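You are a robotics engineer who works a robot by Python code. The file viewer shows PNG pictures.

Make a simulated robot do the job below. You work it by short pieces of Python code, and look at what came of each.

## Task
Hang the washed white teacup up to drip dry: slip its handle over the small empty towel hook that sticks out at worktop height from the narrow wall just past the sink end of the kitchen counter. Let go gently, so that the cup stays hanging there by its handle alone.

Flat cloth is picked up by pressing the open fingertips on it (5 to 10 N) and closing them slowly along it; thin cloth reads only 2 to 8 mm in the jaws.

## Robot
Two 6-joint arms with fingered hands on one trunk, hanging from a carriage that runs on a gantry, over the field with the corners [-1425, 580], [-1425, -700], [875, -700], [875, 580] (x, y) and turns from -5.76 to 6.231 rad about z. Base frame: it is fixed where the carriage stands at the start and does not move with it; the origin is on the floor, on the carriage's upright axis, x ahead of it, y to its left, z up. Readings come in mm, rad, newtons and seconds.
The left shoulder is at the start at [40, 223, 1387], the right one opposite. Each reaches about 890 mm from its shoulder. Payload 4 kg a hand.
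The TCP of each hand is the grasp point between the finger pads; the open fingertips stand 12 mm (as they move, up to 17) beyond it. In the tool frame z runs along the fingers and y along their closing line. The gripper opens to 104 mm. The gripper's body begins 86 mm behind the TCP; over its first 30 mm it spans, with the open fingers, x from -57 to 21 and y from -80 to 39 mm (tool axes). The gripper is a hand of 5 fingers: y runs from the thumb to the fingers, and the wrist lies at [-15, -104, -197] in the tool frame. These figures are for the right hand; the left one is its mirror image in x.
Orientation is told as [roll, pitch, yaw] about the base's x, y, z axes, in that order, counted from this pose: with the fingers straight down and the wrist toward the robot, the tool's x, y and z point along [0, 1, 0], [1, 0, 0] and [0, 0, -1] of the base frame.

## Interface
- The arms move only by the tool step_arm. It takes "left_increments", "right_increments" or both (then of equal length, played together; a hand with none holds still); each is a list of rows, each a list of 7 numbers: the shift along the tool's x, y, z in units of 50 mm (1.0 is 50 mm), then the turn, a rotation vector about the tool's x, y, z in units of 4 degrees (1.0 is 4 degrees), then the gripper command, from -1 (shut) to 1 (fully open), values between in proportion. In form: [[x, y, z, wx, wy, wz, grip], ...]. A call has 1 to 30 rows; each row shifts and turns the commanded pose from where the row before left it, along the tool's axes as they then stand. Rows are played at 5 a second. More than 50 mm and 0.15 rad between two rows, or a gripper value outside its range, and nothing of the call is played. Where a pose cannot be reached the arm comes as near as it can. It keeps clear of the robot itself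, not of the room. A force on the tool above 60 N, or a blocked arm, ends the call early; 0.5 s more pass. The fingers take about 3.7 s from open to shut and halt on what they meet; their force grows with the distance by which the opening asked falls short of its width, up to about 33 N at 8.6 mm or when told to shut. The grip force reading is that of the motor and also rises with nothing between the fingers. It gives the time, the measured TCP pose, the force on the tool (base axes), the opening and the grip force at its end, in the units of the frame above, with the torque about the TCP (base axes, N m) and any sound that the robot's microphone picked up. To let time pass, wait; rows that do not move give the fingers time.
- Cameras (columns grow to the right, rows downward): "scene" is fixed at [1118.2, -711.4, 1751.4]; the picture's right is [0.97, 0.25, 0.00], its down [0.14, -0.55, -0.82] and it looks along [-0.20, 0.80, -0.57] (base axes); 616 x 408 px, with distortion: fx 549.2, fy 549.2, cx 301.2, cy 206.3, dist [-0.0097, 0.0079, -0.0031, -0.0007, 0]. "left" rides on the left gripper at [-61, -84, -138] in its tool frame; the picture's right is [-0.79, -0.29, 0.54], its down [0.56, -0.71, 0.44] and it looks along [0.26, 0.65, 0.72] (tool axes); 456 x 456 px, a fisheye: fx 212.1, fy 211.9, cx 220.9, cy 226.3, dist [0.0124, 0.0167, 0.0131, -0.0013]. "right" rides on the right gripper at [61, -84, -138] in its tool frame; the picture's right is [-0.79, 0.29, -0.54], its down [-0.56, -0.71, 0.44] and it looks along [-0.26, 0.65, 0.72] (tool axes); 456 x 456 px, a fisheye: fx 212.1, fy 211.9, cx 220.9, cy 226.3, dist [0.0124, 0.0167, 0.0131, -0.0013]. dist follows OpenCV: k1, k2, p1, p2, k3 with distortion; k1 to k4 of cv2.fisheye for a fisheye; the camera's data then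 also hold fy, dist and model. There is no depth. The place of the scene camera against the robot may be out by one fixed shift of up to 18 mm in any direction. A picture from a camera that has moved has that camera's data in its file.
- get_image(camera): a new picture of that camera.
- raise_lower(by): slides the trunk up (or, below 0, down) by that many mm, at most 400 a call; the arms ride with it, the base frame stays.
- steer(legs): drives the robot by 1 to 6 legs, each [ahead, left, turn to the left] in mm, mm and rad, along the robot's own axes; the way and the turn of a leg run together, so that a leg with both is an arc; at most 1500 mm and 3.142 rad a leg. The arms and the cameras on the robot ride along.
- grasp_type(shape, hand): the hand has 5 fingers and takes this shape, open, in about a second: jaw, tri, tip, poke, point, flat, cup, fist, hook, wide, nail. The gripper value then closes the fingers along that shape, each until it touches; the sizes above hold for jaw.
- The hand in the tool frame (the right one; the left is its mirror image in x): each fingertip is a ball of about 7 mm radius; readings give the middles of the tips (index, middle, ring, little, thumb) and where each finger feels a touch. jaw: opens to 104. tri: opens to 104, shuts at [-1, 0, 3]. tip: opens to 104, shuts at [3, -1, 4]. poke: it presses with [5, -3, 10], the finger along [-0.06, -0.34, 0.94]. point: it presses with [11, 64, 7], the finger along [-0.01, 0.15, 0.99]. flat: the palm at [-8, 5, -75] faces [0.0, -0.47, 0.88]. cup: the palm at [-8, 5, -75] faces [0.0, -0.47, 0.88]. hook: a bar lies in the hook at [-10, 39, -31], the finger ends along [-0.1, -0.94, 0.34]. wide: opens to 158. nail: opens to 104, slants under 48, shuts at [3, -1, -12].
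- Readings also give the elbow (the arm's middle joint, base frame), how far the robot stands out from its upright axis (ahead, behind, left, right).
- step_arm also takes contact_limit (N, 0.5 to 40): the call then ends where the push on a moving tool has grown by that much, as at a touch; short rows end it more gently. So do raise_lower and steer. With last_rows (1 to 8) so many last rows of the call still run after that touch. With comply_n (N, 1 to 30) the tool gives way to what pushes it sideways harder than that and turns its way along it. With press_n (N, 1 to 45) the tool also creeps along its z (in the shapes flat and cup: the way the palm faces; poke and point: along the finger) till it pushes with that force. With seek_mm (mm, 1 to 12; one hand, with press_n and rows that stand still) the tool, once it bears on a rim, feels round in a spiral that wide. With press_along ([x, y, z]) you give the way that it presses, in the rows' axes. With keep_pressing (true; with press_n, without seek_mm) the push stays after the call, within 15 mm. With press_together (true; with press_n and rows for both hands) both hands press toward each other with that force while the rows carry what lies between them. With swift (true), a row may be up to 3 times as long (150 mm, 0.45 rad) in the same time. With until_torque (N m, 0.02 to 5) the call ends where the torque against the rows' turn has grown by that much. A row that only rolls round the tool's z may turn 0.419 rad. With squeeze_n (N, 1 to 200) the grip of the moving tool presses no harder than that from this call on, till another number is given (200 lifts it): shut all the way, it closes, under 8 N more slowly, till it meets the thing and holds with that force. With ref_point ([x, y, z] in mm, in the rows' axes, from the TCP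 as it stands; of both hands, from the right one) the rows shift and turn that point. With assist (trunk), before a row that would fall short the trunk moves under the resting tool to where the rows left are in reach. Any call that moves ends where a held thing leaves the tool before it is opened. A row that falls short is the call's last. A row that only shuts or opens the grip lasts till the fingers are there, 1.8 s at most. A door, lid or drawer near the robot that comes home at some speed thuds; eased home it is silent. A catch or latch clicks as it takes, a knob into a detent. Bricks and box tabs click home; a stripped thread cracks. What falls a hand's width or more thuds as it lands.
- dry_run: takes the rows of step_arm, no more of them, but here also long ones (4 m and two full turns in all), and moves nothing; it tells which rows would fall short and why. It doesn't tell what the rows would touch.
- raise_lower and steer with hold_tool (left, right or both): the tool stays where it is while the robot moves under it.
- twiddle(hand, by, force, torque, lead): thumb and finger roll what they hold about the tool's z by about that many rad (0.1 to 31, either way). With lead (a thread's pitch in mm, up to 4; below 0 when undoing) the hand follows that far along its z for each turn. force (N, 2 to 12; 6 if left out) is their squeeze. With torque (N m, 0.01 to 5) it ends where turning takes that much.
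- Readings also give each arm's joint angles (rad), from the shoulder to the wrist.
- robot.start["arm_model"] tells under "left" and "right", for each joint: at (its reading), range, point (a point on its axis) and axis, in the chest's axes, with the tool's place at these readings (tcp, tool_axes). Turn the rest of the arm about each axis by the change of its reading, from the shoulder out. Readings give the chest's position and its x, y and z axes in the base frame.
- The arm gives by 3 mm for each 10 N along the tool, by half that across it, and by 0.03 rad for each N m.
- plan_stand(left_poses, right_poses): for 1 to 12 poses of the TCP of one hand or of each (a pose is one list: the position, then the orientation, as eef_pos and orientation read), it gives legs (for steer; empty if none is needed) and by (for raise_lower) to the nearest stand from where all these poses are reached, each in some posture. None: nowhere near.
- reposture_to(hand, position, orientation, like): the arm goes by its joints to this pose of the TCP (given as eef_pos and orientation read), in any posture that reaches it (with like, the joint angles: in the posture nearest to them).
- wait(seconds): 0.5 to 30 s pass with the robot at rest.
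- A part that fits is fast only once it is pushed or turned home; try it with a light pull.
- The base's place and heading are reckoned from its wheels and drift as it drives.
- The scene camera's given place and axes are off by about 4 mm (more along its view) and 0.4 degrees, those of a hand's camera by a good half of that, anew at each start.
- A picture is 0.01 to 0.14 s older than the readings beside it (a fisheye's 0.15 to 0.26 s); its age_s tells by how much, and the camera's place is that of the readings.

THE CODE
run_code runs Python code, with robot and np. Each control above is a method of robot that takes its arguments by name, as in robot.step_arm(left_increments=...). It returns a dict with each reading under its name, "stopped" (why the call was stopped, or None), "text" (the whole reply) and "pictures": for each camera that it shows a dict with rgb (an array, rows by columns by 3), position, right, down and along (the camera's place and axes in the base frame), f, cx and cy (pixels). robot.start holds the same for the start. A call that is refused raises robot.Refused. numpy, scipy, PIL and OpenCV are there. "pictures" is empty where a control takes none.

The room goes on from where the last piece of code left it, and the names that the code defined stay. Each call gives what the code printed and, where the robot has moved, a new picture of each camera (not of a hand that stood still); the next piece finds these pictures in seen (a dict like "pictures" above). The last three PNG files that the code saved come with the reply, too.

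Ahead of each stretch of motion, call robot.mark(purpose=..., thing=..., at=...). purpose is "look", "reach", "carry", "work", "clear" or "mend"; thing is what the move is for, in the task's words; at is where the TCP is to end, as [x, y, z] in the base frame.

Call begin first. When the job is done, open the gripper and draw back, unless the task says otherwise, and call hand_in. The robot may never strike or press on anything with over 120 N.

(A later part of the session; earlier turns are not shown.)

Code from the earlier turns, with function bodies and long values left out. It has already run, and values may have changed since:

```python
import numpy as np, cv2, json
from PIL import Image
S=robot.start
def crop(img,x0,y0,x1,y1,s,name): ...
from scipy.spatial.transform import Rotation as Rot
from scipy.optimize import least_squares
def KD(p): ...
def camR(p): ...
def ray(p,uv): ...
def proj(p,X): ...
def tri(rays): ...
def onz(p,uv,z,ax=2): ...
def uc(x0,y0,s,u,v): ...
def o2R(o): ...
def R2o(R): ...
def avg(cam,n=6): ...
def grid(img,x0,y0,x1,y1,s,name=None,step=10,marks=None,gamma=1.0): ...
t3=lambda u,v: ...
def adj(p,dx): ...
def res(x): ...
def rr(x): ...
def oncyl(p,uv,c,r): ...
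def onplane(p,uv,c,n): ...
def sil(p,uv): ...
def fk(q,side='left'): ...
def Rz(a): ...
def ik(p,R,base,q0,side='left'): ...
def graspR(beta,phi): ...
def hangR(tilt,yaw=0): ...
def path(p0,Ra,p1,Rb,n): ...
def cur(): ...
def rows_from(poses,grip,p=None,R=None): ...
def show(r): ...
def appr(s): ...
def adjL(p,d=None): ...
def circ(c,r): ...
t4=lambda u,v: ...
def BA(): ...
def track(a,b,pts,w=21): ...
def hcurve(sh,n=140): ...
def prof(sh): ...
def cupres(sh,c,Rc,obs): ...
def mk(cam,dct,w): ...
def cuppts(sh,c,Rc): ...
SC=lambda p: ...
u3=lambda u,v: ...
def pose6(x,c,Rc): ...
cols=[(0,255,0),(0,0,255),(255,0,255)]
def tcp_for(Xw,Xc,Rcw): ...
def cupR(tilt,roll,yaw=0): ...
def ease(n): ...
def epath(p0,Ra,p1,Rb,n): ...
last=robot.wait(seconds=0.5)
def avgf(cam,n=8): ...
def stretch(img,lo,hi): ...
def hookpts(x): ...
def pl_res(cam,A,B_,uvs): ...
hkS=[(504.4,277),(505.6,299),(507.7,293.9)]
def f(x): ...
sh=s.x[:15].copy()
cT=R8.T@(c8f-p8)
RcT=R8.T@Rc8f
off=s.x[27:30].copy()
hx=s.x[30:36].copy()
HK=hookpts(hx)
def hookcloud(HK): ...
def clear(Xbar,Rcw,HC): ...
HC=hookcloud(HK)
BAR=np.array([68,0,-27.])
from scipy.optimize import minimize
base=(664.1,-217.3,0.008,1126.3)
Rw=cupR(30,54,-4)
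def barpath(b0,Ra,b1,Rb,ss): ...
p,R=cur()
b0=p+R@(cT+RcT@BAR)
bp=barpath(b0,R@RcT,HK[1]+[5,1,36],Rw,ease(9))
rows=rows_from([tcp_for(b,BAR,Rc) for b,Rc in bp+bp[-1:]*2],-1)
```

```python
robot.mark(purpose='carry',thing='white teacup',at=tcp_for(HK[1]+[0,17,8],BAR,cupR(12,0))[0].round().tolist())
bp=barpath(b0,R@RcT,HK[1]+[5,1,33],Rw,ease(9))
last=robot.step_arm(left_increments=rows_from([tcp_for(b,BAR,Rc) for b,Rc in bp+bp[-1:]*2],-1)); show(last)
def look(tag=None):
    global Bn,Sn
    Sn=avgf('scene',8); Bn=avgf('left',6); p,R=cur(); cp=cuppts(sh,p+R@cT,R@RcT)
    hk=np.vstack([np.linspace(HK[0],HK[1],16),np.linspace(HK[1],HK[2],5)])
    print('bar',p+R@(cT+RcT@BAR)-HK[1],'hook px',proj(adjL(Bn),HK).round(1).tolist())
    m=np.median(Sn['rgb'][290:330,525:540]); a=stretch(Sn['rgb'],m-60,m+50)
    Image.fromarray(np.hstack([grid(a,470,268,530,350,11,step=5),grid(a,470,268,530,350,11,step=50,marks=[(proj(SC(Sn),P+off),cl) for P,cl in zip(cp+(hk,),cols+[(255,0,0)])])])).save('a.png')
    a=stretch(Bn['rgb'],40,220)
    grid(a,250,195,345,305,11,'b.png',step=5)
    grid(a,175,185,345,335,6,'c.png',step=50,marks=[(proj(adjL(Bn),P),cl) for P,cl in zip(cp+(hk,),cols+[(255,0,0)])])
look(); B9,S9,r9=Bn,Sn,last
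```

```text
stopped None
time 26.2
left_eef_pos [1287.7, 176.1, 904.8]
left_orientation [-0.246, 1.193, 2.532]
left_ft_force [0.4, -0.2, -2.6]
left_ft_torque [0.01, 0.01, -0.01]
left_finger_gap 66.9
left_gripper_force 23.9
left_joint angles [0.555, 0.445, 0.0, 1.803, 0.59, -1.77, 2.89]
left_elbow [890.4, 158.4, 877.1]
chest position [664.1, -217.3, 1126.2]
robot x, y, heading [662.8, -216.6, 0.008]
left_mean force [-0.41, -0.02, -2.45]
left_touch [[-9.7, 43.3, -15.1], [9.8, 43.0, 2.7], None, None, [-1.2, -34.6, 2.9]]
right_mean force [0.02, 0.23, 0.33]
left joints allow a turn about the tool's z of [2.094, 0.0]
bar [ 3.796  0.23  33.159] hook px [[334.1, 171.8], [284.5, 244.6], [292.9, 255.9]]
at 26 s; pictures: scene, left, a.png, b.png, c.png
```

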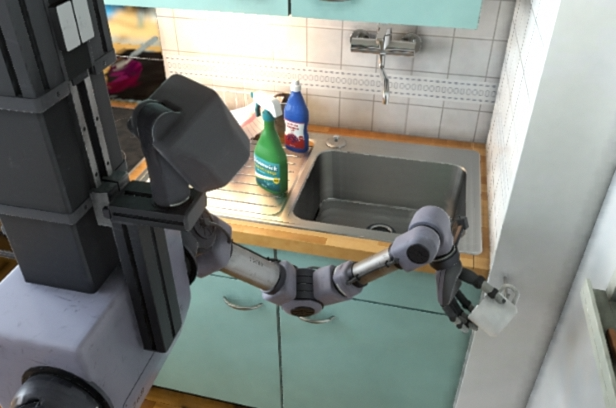

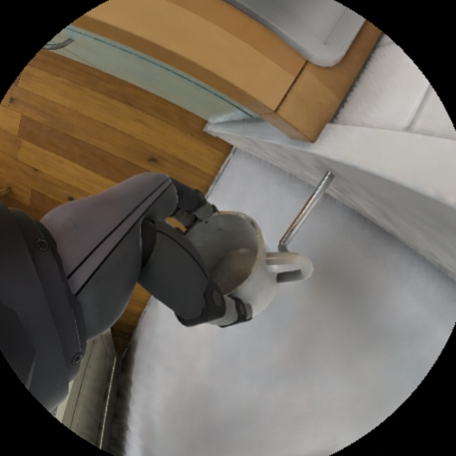

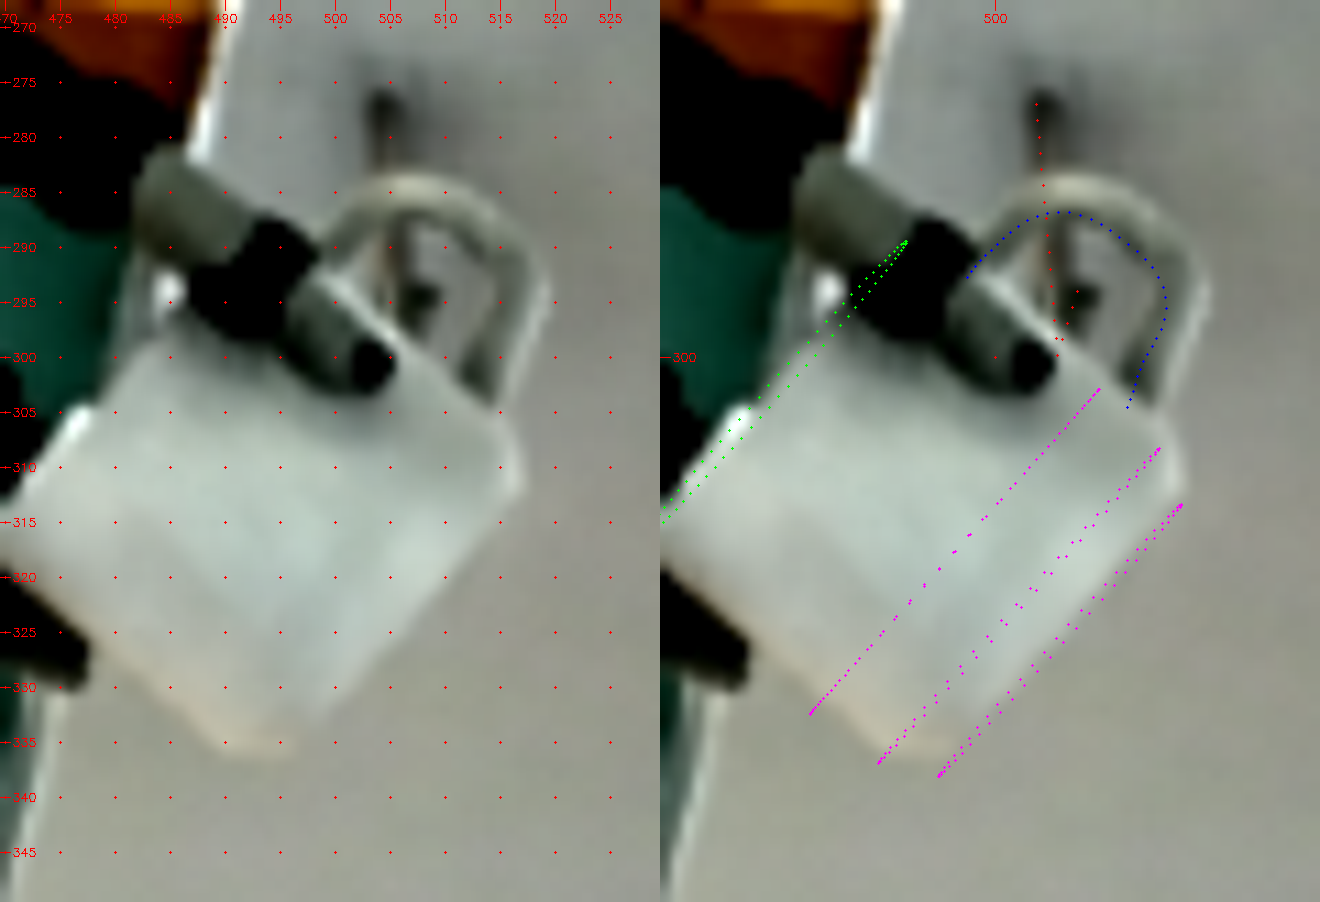

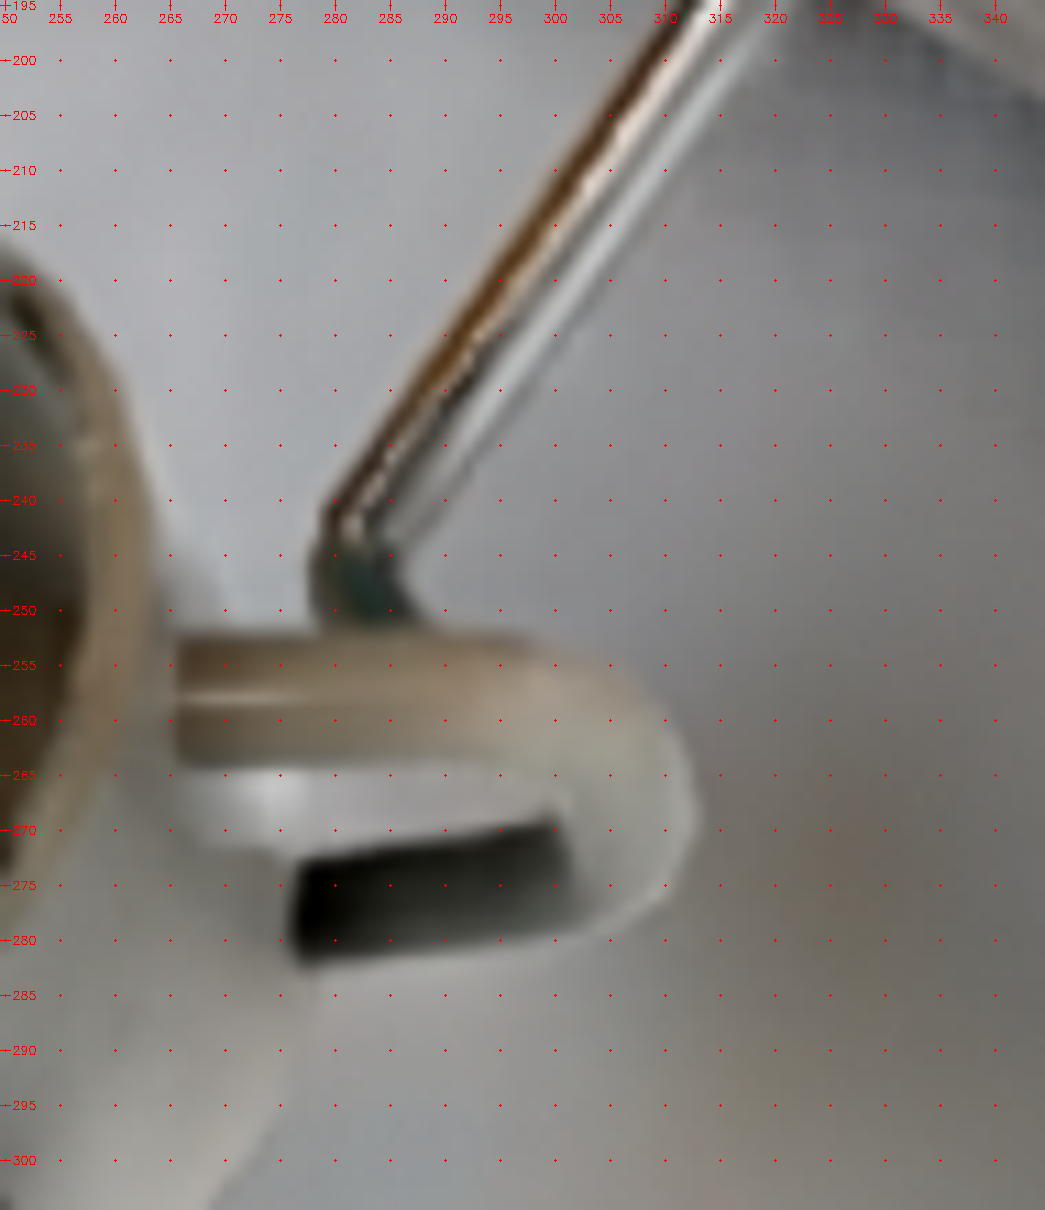

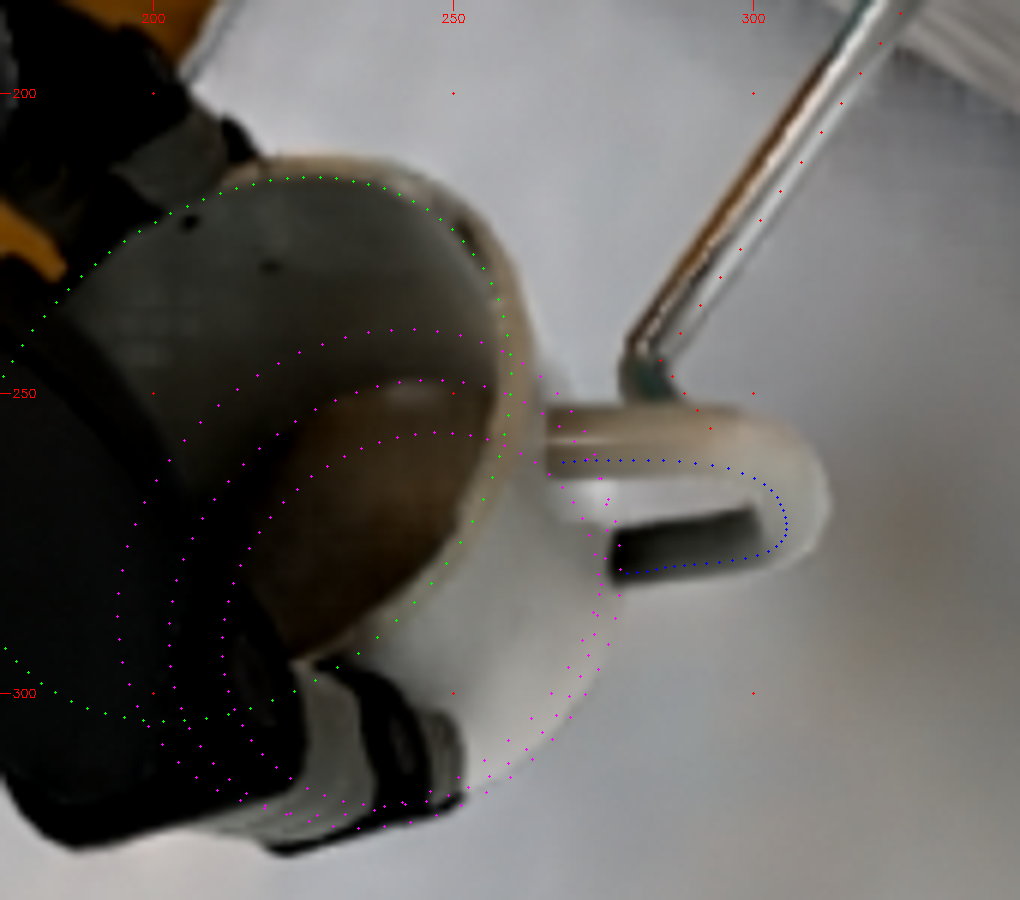

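```python
pk9={'hsil':[(272,252),(283,251.8),(293,252),(300,253.5),(306,256.5),(311,262),(313.2,268.5),(311,275.3),(305,279),(298,280.4),(290,281.4),(280,282.6),(270,264.4),(280,264.3),(290,264),(296,265),(297,269),(288,270.5),(280,272)],
'rimin':[(257.7,243),(257.7,251),(256,259),(253.3,268),(248.3,276.5),(241,284.5)],
'rimout':[(220,211),(230,210.3),(240,212),(250,216.7),(257.5,225),(262,233)],
'body':[(266.3,243),(269.5,250),(277.3,287),(274.3,296.5),(269.7,304),(263,310.5),(255,316)]}
ps9={'hsil':[(500,286.5),(503,284),(507,283),(512,284.5),(516.5,288.3),(519.6,293.3),(518.7,298),(516.7,303),(503,290.3),(506.5,288),(510.5,289.8),(513.8,294),(512.7,299)],
'rim':[(473,310),(477.5,304.3),(482,299)],
'body':[(502,294.3),(506,297.7),(510,301),(516.3,307.5),(517.4,312),(512,319),(505,327),(495,336.2),(490,335.3),(484,330.3),(476,323.5)]}
L9=adjL(B9); obs9L=mk(L9,pk9,.4); obs9S=mk(SC(S9),ps9,1.)
p9,R9=cur(); c9=p9+R9@cT; Rc9=R9@RcT
def f(x):
    c,Rc=pose6(x[:6],c9,Rc9); of=x[6:9]; H=hookpts(x[9:15])
    return np.r_[cupres(sh,c,Rc,obs9L),cupres(sh,c+of,Rc,[o for o in obs9S if o[0]=='hsil']),x[:3]/2.5,x[3:6]/.03,(of-off)/3,
      (proj(SC(S9),H+of)-hkS).ravel()/.4,(proj(L9,H[:2])-[(331,173),(281.6,244.8)]).ravel()/np.array([1.5,1.5,.7,.7]),pl_res(L9,H[0],H[1],[(313.2,200),(298.7,220),(288,235)])/.4,pl_res(L9,H[1],H[2],[(284.3,251)])/.7,(x[9:15]-hx)/[2,2,2,2,.5,.01]]
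s=least_squares(f,np.r_[np.zeros(6),off,hx],loss='soft_l1',x_scale='jac',max_nfev=100)
print(s.cost,s.x,s.fun[-20:])
c9f,Rc9f=pose6(s.x[:6],c9,Rc9); cT=R9.T@(c9f-p9); RcT=R9.T@Rc9f; off=s.x[6:9].copy(); hx9=s.x[9:15].copy(); HK=hookpts(hx9); HC=hookcloud(HK)
bnow=c9f+Rc9f@BAR; print(HK,'bar',bnow-HK[1],clear(bnow,Rc9f,HC))
for dz in (26,23,20,17,14,12):
    o=minimize(lambda v:-min(clear(HK[1]+[v[0],v[1],dz],Rc9f,HC)),[3,9],method='Nelder-Mead',bounds=[(3,7),(2,18)],options={'xatol':.1,'fatol':.05,'initial_simplex':[[4,11],[6,11],[4,9]]})
    print(dz,o.x.round(1),np.round(clear(HK[1]+[*o.x,dz],Rc9f,HC),1),[round(min(clear(HK[1]+[x_,o.x[1],dz],Rc9f,HC)),1) for x_ in (-2,0,2,4,6,8,10,12)])
cp=cuppts(sh,c9f,Rc9f); hk=np.vstack([np.linspace(HK[0],HK[1],16),np.linspace(HK[1],HK[2],5)])
grid(stretch(S9['rgb'],100,210),470,268,530,350,11,'a.png',step=50,marks=[(proj(SC(S9),P+off),cl) for P,cl in zip(cp+(hk,),cols+[(255,0,0)])])
grid(stretch(B9['rgb'],40,220),175,160,345,335,6,'b.png',step=50,marks=[(proj(L9,P),cl) for P,cl in zip(cp+(hk,),cols+[(255,0,0)])]);
```

```text
17.053801309061402 [   0.052    1.651   -0.093   -0.011    0.018    0.007    4.729   -2.005    9.554 1326.242  214.889  896.062   73.503   17.183   -0.003] [-0.419 -0.243  0.774  1.141 -0.138 -0.665 -0.218 -0.102 -0.796  0.029  0.63  -0.548 -0.465 -1.119 -1.246 -0.878 -0.305 -0.363 -0.224  0.797]
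[[1326.028  288.392  896.062]
 [1326.242  214.889  896.062]
 [1326.242  214.889  913.245]] bar [ 6.554  4.364 32.27 ] (np.float64(10.539236931435859), np.float64(6.027639179570905), np.float64(46.92840298317875))
26 [7.  5.5] [ 5.4  5.4 43. ] [np.float64(0.6), np.float64(1.9), np.float64(3.0), np.float64(4.0), np.float64(4.9), np.float64(4.9), np.float64(3.8), np.float64(2.8)]
23 [7.  7.9] [ 4.   4.  39.9] [np.float64(-1.4), np.float64(0.1), np.float64(1.4), np.float64(2.5), np.float64(3.5), np.float64(3.5), np.float64(2.4), np.float64(1.3)]
20 [ 5.1 10.7] [ 3.6  3.6 37.5] [np.float64(-0.7), np.float64(0.6), np.float64(1.8), np.float64(3.0), np.float64(3.1), np.float64(2.0), np.float64(0.9), np.float64(-0.2)]
17 [ 3.8 12.4] [ 4.  4. 36.] [np.float64(-1.0), np.float64(0.8), np.float64(2.5), np.float64(3.9), np.float64(2.8), np.float64(1.7), np.float64(0.6), np.float64(-0.5)]
14 [ 4.5 12.7] [ 4.6  4.6 34.6] [np.float64(-1.1), np.float64(0.7), np.float64(2.4), np.float64(4.2), np.float64(3.8), np.float64(2.7), np.float64(1.6), np.float64(0.5)]
12 [ 6.4 12.1] [ 4.9  4.9 33.7] [np.float64(-0.9), np.float64(1.0), np.float64(2.7), np.float64(3.9), np.float64(4.8), np.float64(4.0), np.float64(2.9), np.float64(1.8)]
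at 26 s; pictures: a.png, b.png
```

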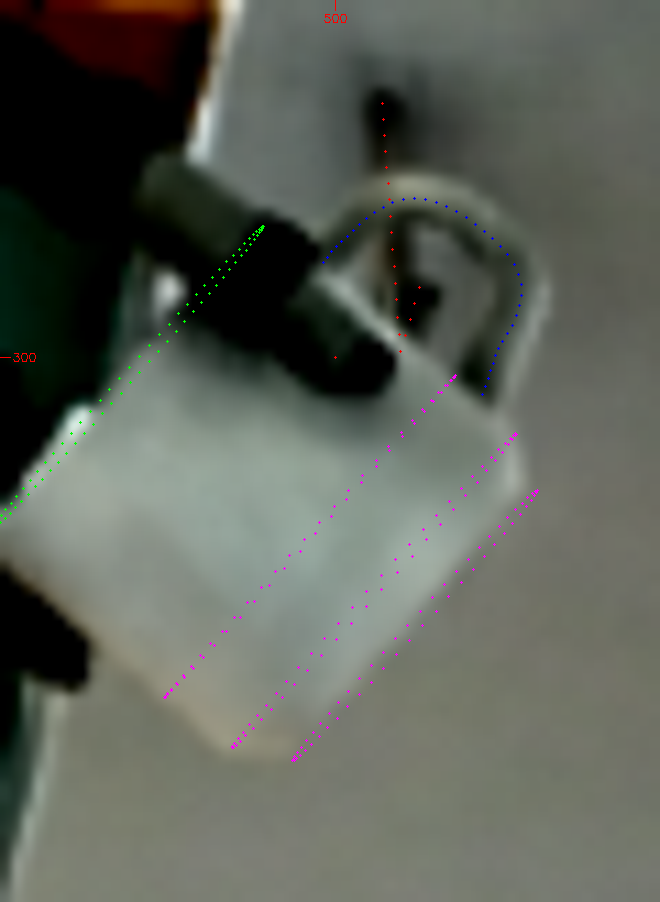

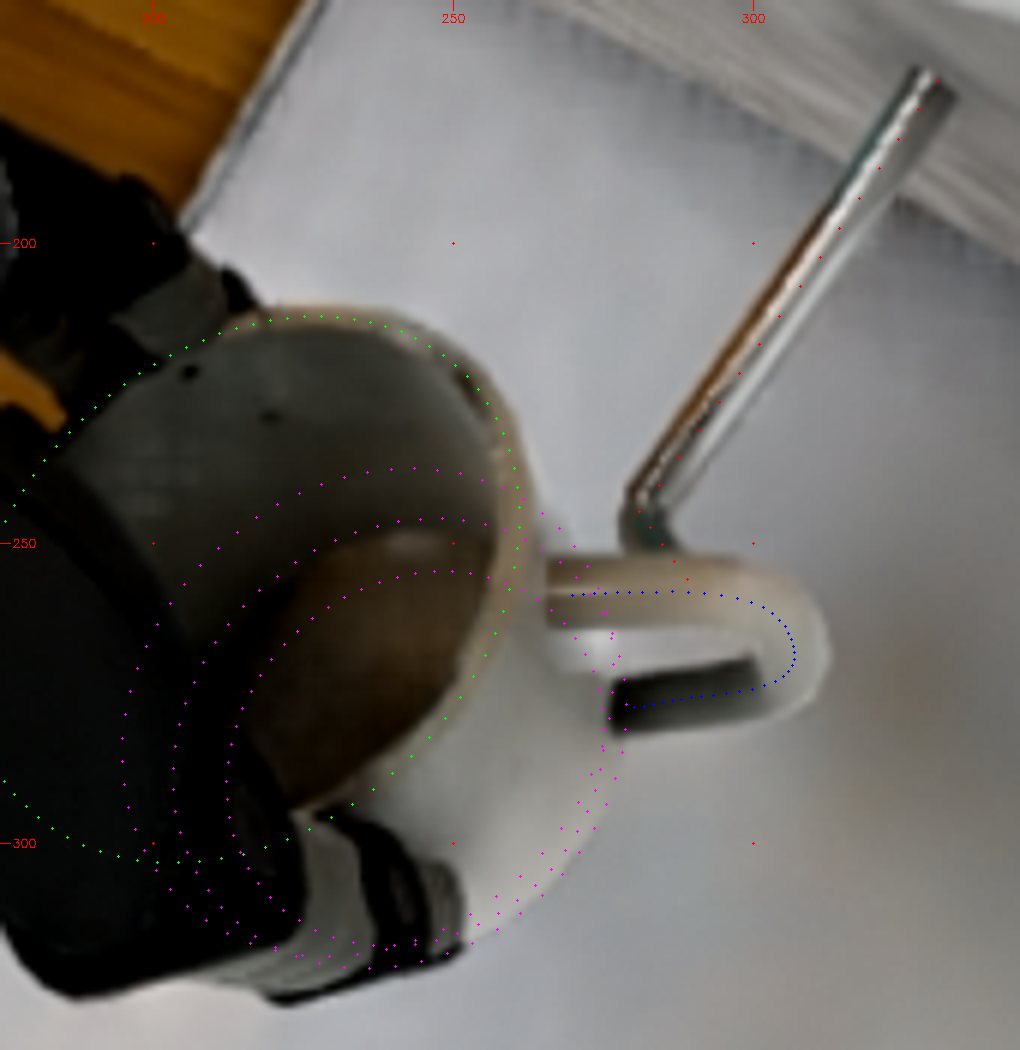

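```python
wp=[(6.5,4.7,29),(6.3,5.8,26),(6,8,23),(5,10.5,20),(4.5,12,17),(4.5,12.7,14.5),(4.5,12.7,14),(4.5,12.7,14),(4.5,12.7,14)]
last=robot.step_arm(left_increments=rows_from([tcp_for(HK[1]+w,BAR,Rc9f) for w in wp],-1),contact_limit=2.5); show(last); look()
```

```text
stopped None
time 28.5
left_eef_pos [1285.6, 184.4, 885.7]
left_orientation [-0.246, 1.193, 2.532]
left_ft_force [0.2, 0.0, -1.9]
left_ft_torque [0.0, 0.06, 0.01]
left_finger_gap 66.2
left_gripper_force 23.7
left_joint angles [0.513, 0.469, 0.0, 1.791, 0.607, -1.716, 2.882]
left_elbow [876.7, 161.9, 874.4]
chest position [664.1, -217.4, 1126.2]
robot x, y, heading [662.8, -216.6, 0.008]
left_mean force [0.15, 0.16, -2.5]
left_touch [[-9.9, 43.3, -15.9], [11.5, 43.2, 2.6], None, None, [0.3, -35.4, 3.4]]
right_mean force [0.14, 0.05, 0.17]
left joints allow a turn about the tool's z of [2.094, 0.0]
bar [ 4.454 12.664 13.17 ] hook px [[341.3, 189.5], [286.8, 264.8], [295.5, 278.1]]
at 28 s; pictures: scene, left, a.png, b.png, c.png
```

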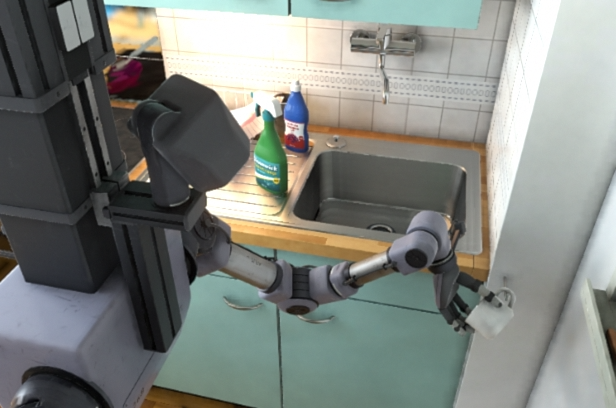

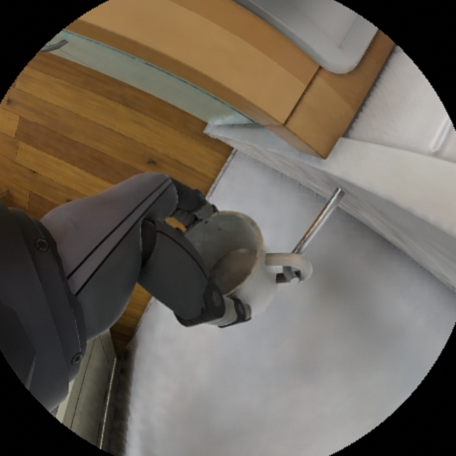

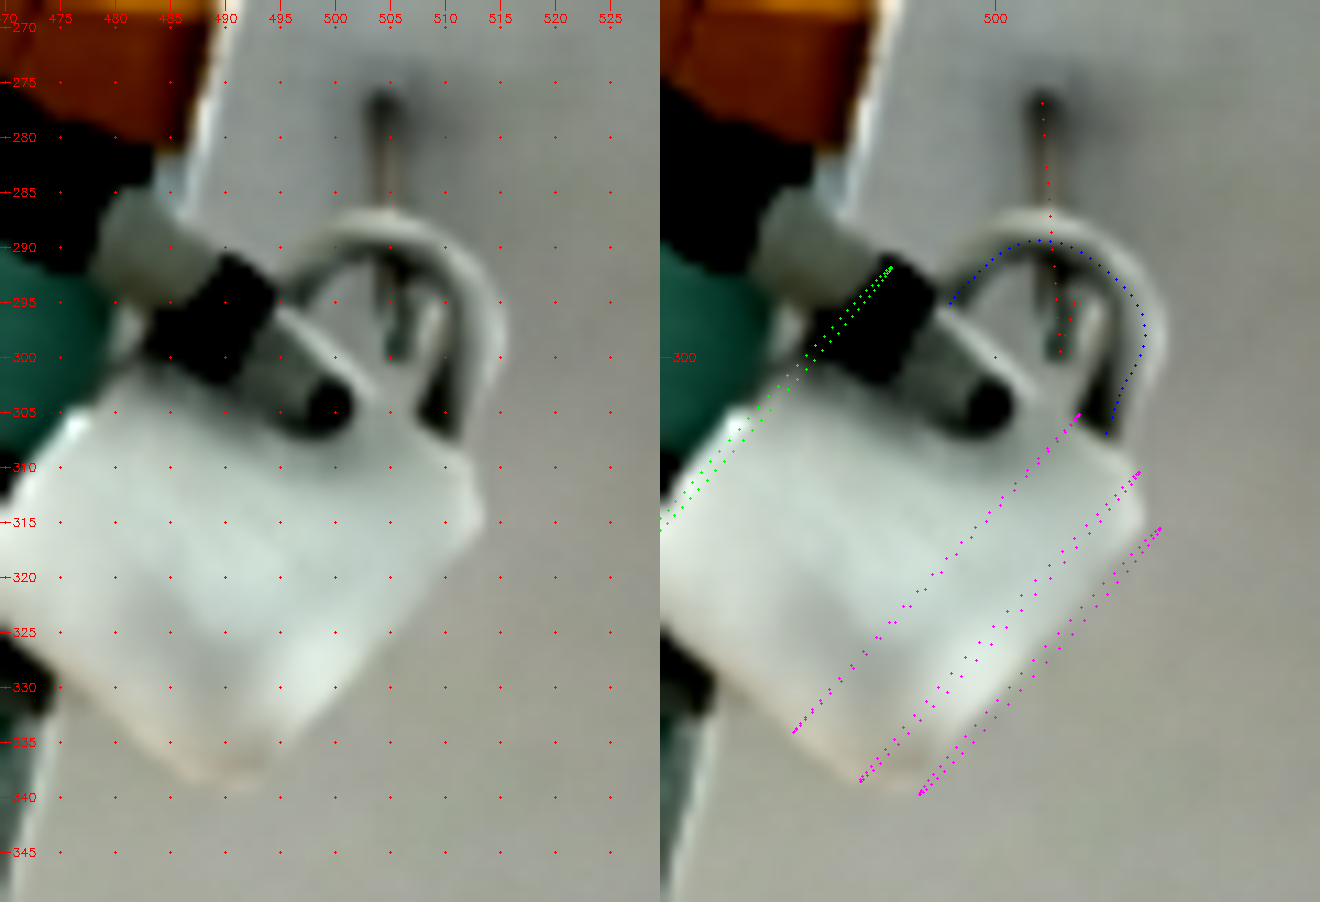

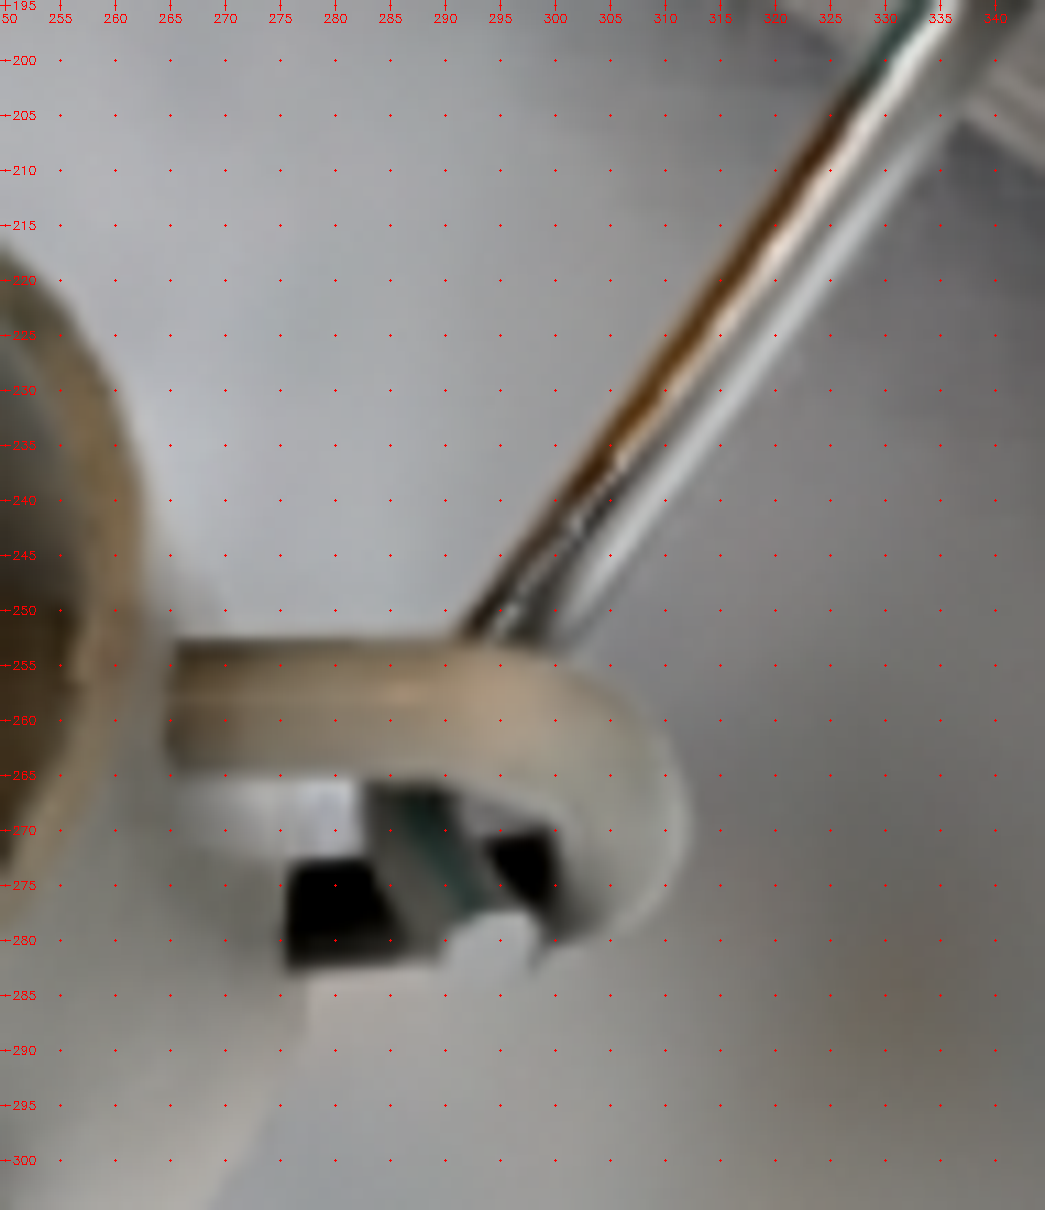

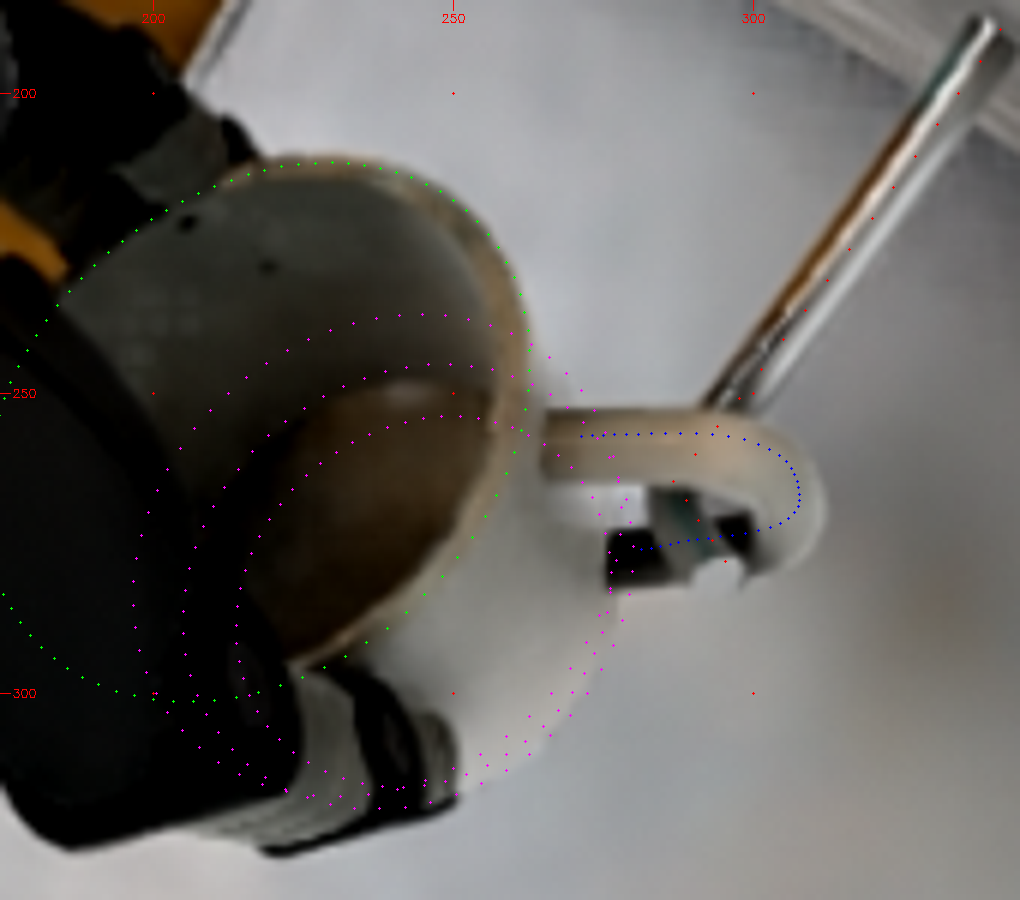

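```python
p,R=cur(); b0=p+R@(cT+RcT@BAR); Rfin=cupR(12,0,0)
bp=barpath(b0,R@RcT,HK[1]+[1,15.5,13.5],Rfin,ease(14))
q=last['left_joint angles']
for b,Rc in bp:
    p_,R_=tcp_for(b,BAR,Rc); q,e,pts=ik(p_,R_,base,q); print((b-HK[1]).round(1),np.round(clear(b,Rc,HC),1),q,round(e,1),pts[3].round())
pf,Rf=tcp_for(HK[1]+[1,15.5,8.4],BAR,Rfin); print(pf,Rf)
print('open tips',pf+np.array(S['left_fingertips'])@Rf.T,'wall',HK[0][1])
print('open tips in cup frame',[(np.hypot(*v[:2]).round(1),v[2].round(1)) for v in (np.array(S['left_fingertips'])-cT)@RcT])
print('COM',pf+Rf@(cT+RcT@[3,0,-38])-HK[1],'rel tcp',Rf@(cT+RcT@[3,0,-38]))
rows=rows_from([tcp_for(b,BAR,Rc) for b,Rc in bp+bp[-1:]*2],-1); print(robot.dry_run(left_increments=rows)['text'])
```

```text
[ 4.4 12.7 13.2] [ 4.5  4.9 34.5] [ 0.505  0.469  0.     1.8    0.592 -1.712  2.881] 0.0 [876. 163. 872.]
[ 4.3 12.8 13.2] [ 4.4  4.7 34.5] [ 0.496  0.446  0.     1.807  0.53  -1.703  2.859] 0.0 [875. 156. 868.]
[ 4.  13.  13.2] [ 4.2  4.5 34.5] [ 0.482  0.411  0.     1.813  0.435 -1.684  2.824] 0.0 [874. 145. 861.]
[ 3.8 13.2 13.2] [ 4.3  4.3 34.6] [ 0.464  0.366  0.     1.815  0.316 -1.65   2.779] 0.0 [872. 130. 852.]
[ 3.4 13.5 13.3] [ 4.6  4.5 34.3] [ 0.442  0.316  0.     1.809  0.181 -1.598  2.73 ] 0.0 [869. 114. 844.]
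[ 3.1 13.8 13.3] [ 5.2  5.  33.3] [ 0.419  0.267  0.     1.794  0.041 -1.525  2.686] 0.0 [864.  98. 835.]
[ 2.7 14.1 13.3] [ 5.2  5.9 31.7] [ 0.394  0.222  0.     1.77  -0.097 -1.435  2.654] 0.0 [858.  83. 828.]
[ 2.4 14.4 13.4] [ 5.1  6.6 30.1] [ 0.369  0.185  0.     1.736 -0.229 -1.335  2.641] 0.0 [852.  70. 822.]
[ 2.  14.7 13.4] [ 5.1  7.7 29. ] [ 0.347  0.157  0.     1.694 -0.354 -1.232  2.649] 0.0 [846.  61. 817.]
[ 1.7 14.9 13.4] [ 5.1  8.7 28.3] [ 0.33   0.14   0.     1.647 -0.47  -1.138  2.677] 0.0 [841.  55. 814.]
[ 1.4 15.2 13.5] [ 5.1  9.4 27.9] [ 0.316  0.13   0.     1.601 -0.574 -1.058  2.719] 0.0 [837.  52. 811.]
[ 1.2 15.3 13.5] [ 5.1  9.7 27.8] [ 0.308  0.127  0.     1.561 -0.66  -0.999  2.764] 0.0 [834.  51. 810.]
[ 1.1 15.5 13.5] [ 5.1  9.7 27.8] [ 0.303  0.127  0.     1.533 -0.719 -0.962  2.8  ] 0.0 [833.  51. 810.]
[ 1.  15.5 13.5] [ 5.1  9.7 27.9] [ 0.301  0.128  0.     1.523 -0.74  -0.95   2.814] 0.0 [832.  51. 809.]
[1303.492  223.451  842.515] [[-0.035 -0.167  0.985]
 [-0.471  0.872  0.131]
 [-0.881 -0.46  -0.109]]
open tips [[1296.983  279.461  825.417]
 [1297.099  271.19   805.553]
 [1293.144  260.103  787.697]
 [1274.407  243.777  770.279]
 [1316.035  172.937  869.37 ]] wall 288.3917511424749
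open tips in cup frame [(np.float64(51.5), np.float64(-13.8)), (np.float64(53.8), np.float64(-18.1)), (np.float64(61.0), np.float64(-17.9)), (np.float64(75.4), np.float64(-3.2)), (np.float64(65.4), np.float64(-23.3))]
COM [ -1.755  15.5   -57.467] rel tcp [20.995  6.938 -3.92 ]
every row is in reach
left fingertips at the last pose, as now bent (base frame): [[1300.0, 270.0, 834.0], [1300.0, 261.0, 816.0], [1296.0, 246.0, 803.0], [1283.0, 233.0, 784.0], [1314.0, 190.0, 865.0]]
at 28 s; pictures: scene
```

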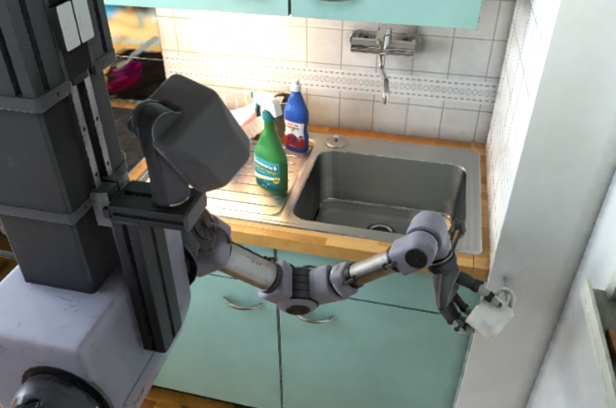

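```python
Rfin=cupR(13,0,7)
bp=barpath(b0,R@RcT,HK[1]+[1,15,13],Rfin,ease(14)); print([round(min(clear(b,Rc,HC)),1) for b,Rc in bp])
rows=rows_from([tcp_for(b,BAR,Rc) for b,Rc in bp+bp[-1:]*2],-1)
last=robot.step_arm(left_increments=rows,contact_limit=3); show(last); look()
```

```text
[np.float64(4.5), np.float64(4.4), np.float64(4.3), np.float64(4.4), np.float64(4.6), np.float64(5.0), np.float64(4.9), np.float64(4.8), np.float64(4.7), np.float64(4.6), np.float64(4.6), np.float64(4.6), np.float64(4.6), np.float64(4.6)]
stopped stopped in row 16 (left hand): the force on the tool changed by as much as was asked; the commanded pose now lies on the row's line, as far along as the tool got
time 32.8
left_eef_pos [1304.9, 220.3, 847.2]
left_orientation [-1.429, 0.478, 1.894]
left_ft_force [0.0, 0.9, -0.4]
left_ft_torque [-0.01, 0.06, 0.02]
left_finger_gap 65.4
left_gripper_force 24.0
left_joint angles [0.358, 0.07, 0.0, 1.447, -0.871, -1.04, 2.901]
left_elbow [849.5, 31.3, 816.1]
chest position [664.3, -217.2, 1126.2]
robot x, y, heading [662.8, -216.6, 0.008]
left_mean force [0.73, 0.25, 0.33]
left_touch [[-9.5, 43.3, -15.6], [10.0, 42.3, 3.0], None, None, [-1.0, -34.4, 3.2]]
right_mean force [0.23, 0.07, -0.17]
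left joints allow a turn about the tool's z of [1.396, -0.349]
stopped in row 16 (left hand) the force on the tool changed by as much as was asked; the commanded pose now lies on the row's line, as far along as the tool got
bar [ 2.309 15.599 12.672] hook px [[295.2, 211.9], [289.0, 282.5], [311.0, 280.1]]
at 33 s; pictures: scene, left, a.png, b.png, c.png
```

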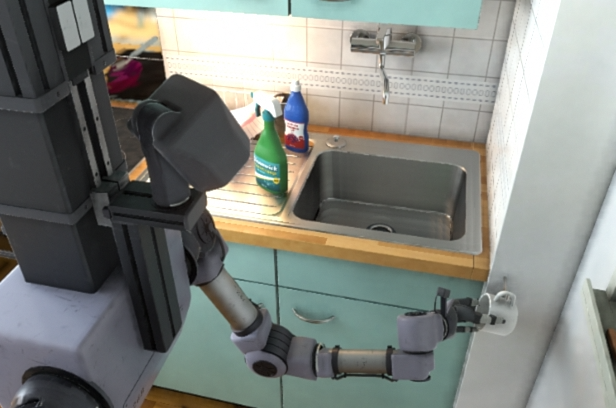

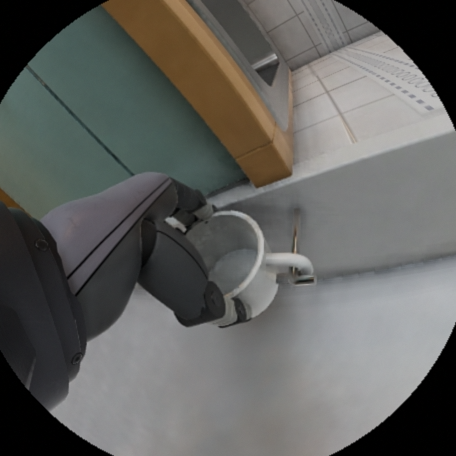

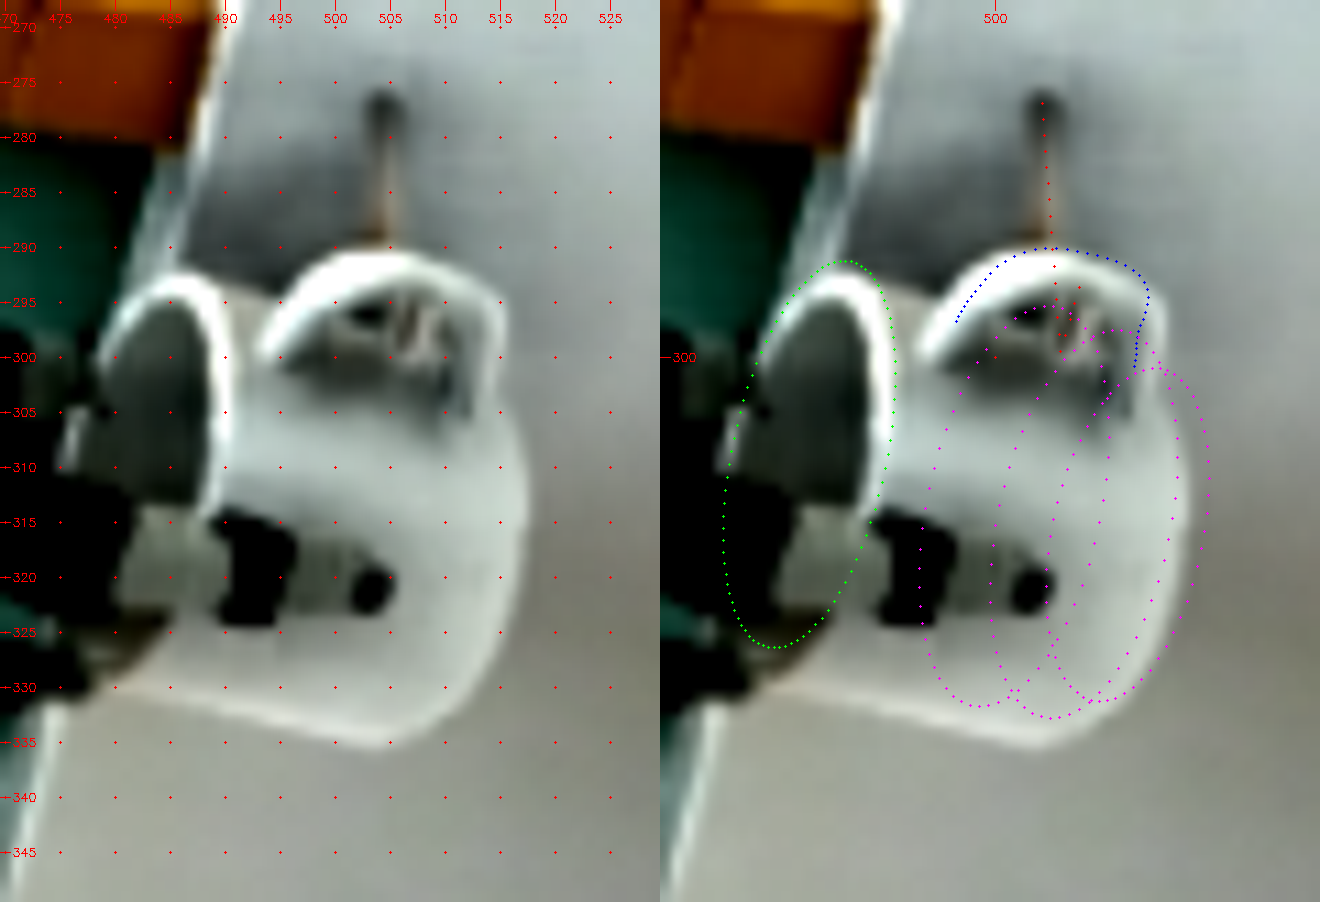

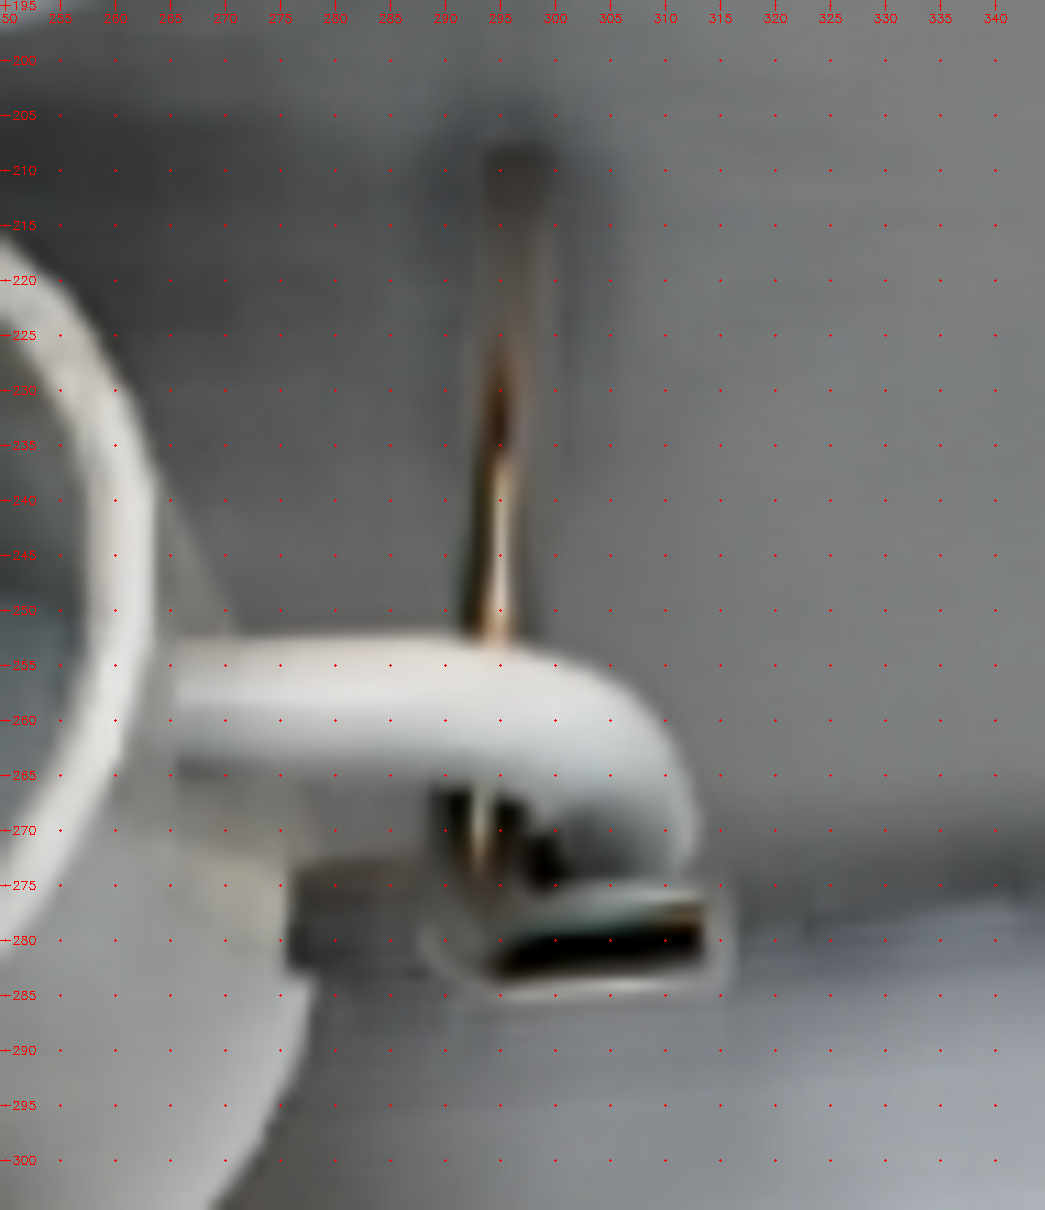

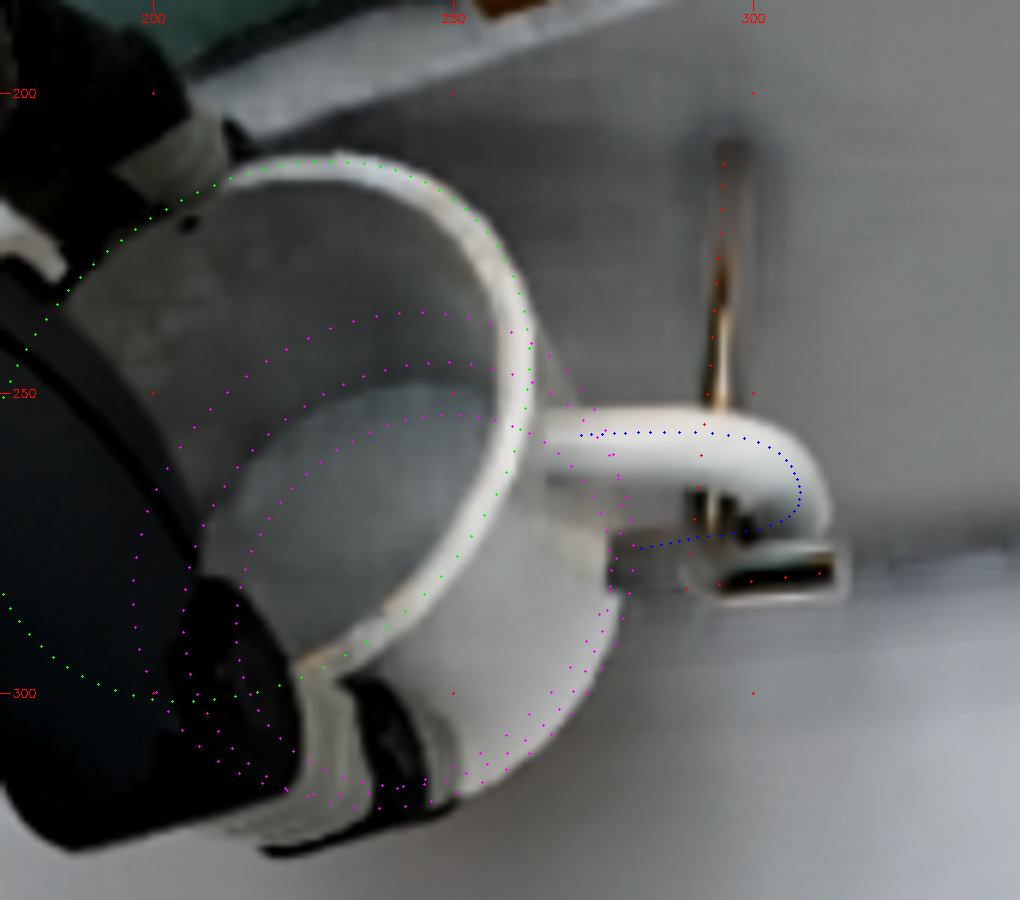

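```python
p,R=cur(); axis=(R@RcT)[:,2]
robot.mark(purpose='clear',thing='white teacup',at=(p+[-130,-60,15]).round().tolist())
last=robot.step_arm(left_increments=[[0,0,0,0,0,0,g] for g in (0.3,0.38,0.46,0.54,0.62,0.7,0.8,0.9,1,1,1)]); show(last); print(last['left_fingertips']); look()
```

```text
stopped None
time 36.5
left_eef_pos [1304.7, 220.3, 847.2]
left_orientation [-1.429, 0.478, 1.893]
left_ft_force [-0.6, -0.3, 0.1]
left_ft_torque [0.0, -0.03, 0.0]
left_finger_gap 98.1
left_gripper_force 0.0
left_joint angles [0.358, 0.07, 0.0, 1.447, -0.873, -1.038, 2.902]
left_elbow [849.5, 31.3, 816.1]
chest position [664.3, -217.3, 1126.3]
robot x, y, heading [662.8, -216.6, 0.008]
left_mean force [0.05, 0.08, 0.09]
right_mean force [0.18, 0.01, 0.01]
left joints allow a turn about the tool's z of [1.396, -0.349]
[[-10.5, 57.1, 3.2], [9.8, 59.5, 3.2], [30.8, 58.9, -0.7], [55.1, 55.3, -18.0], [-1.1, -60.4, 1.7]]
bar [ 2.119 15.575 12.672] hook px [[295.3, 212.0], [289.1, 282.6], [311.1, 280.1]]
at 37 s; pictures: scene, left, a.png, b.png, c.png
```

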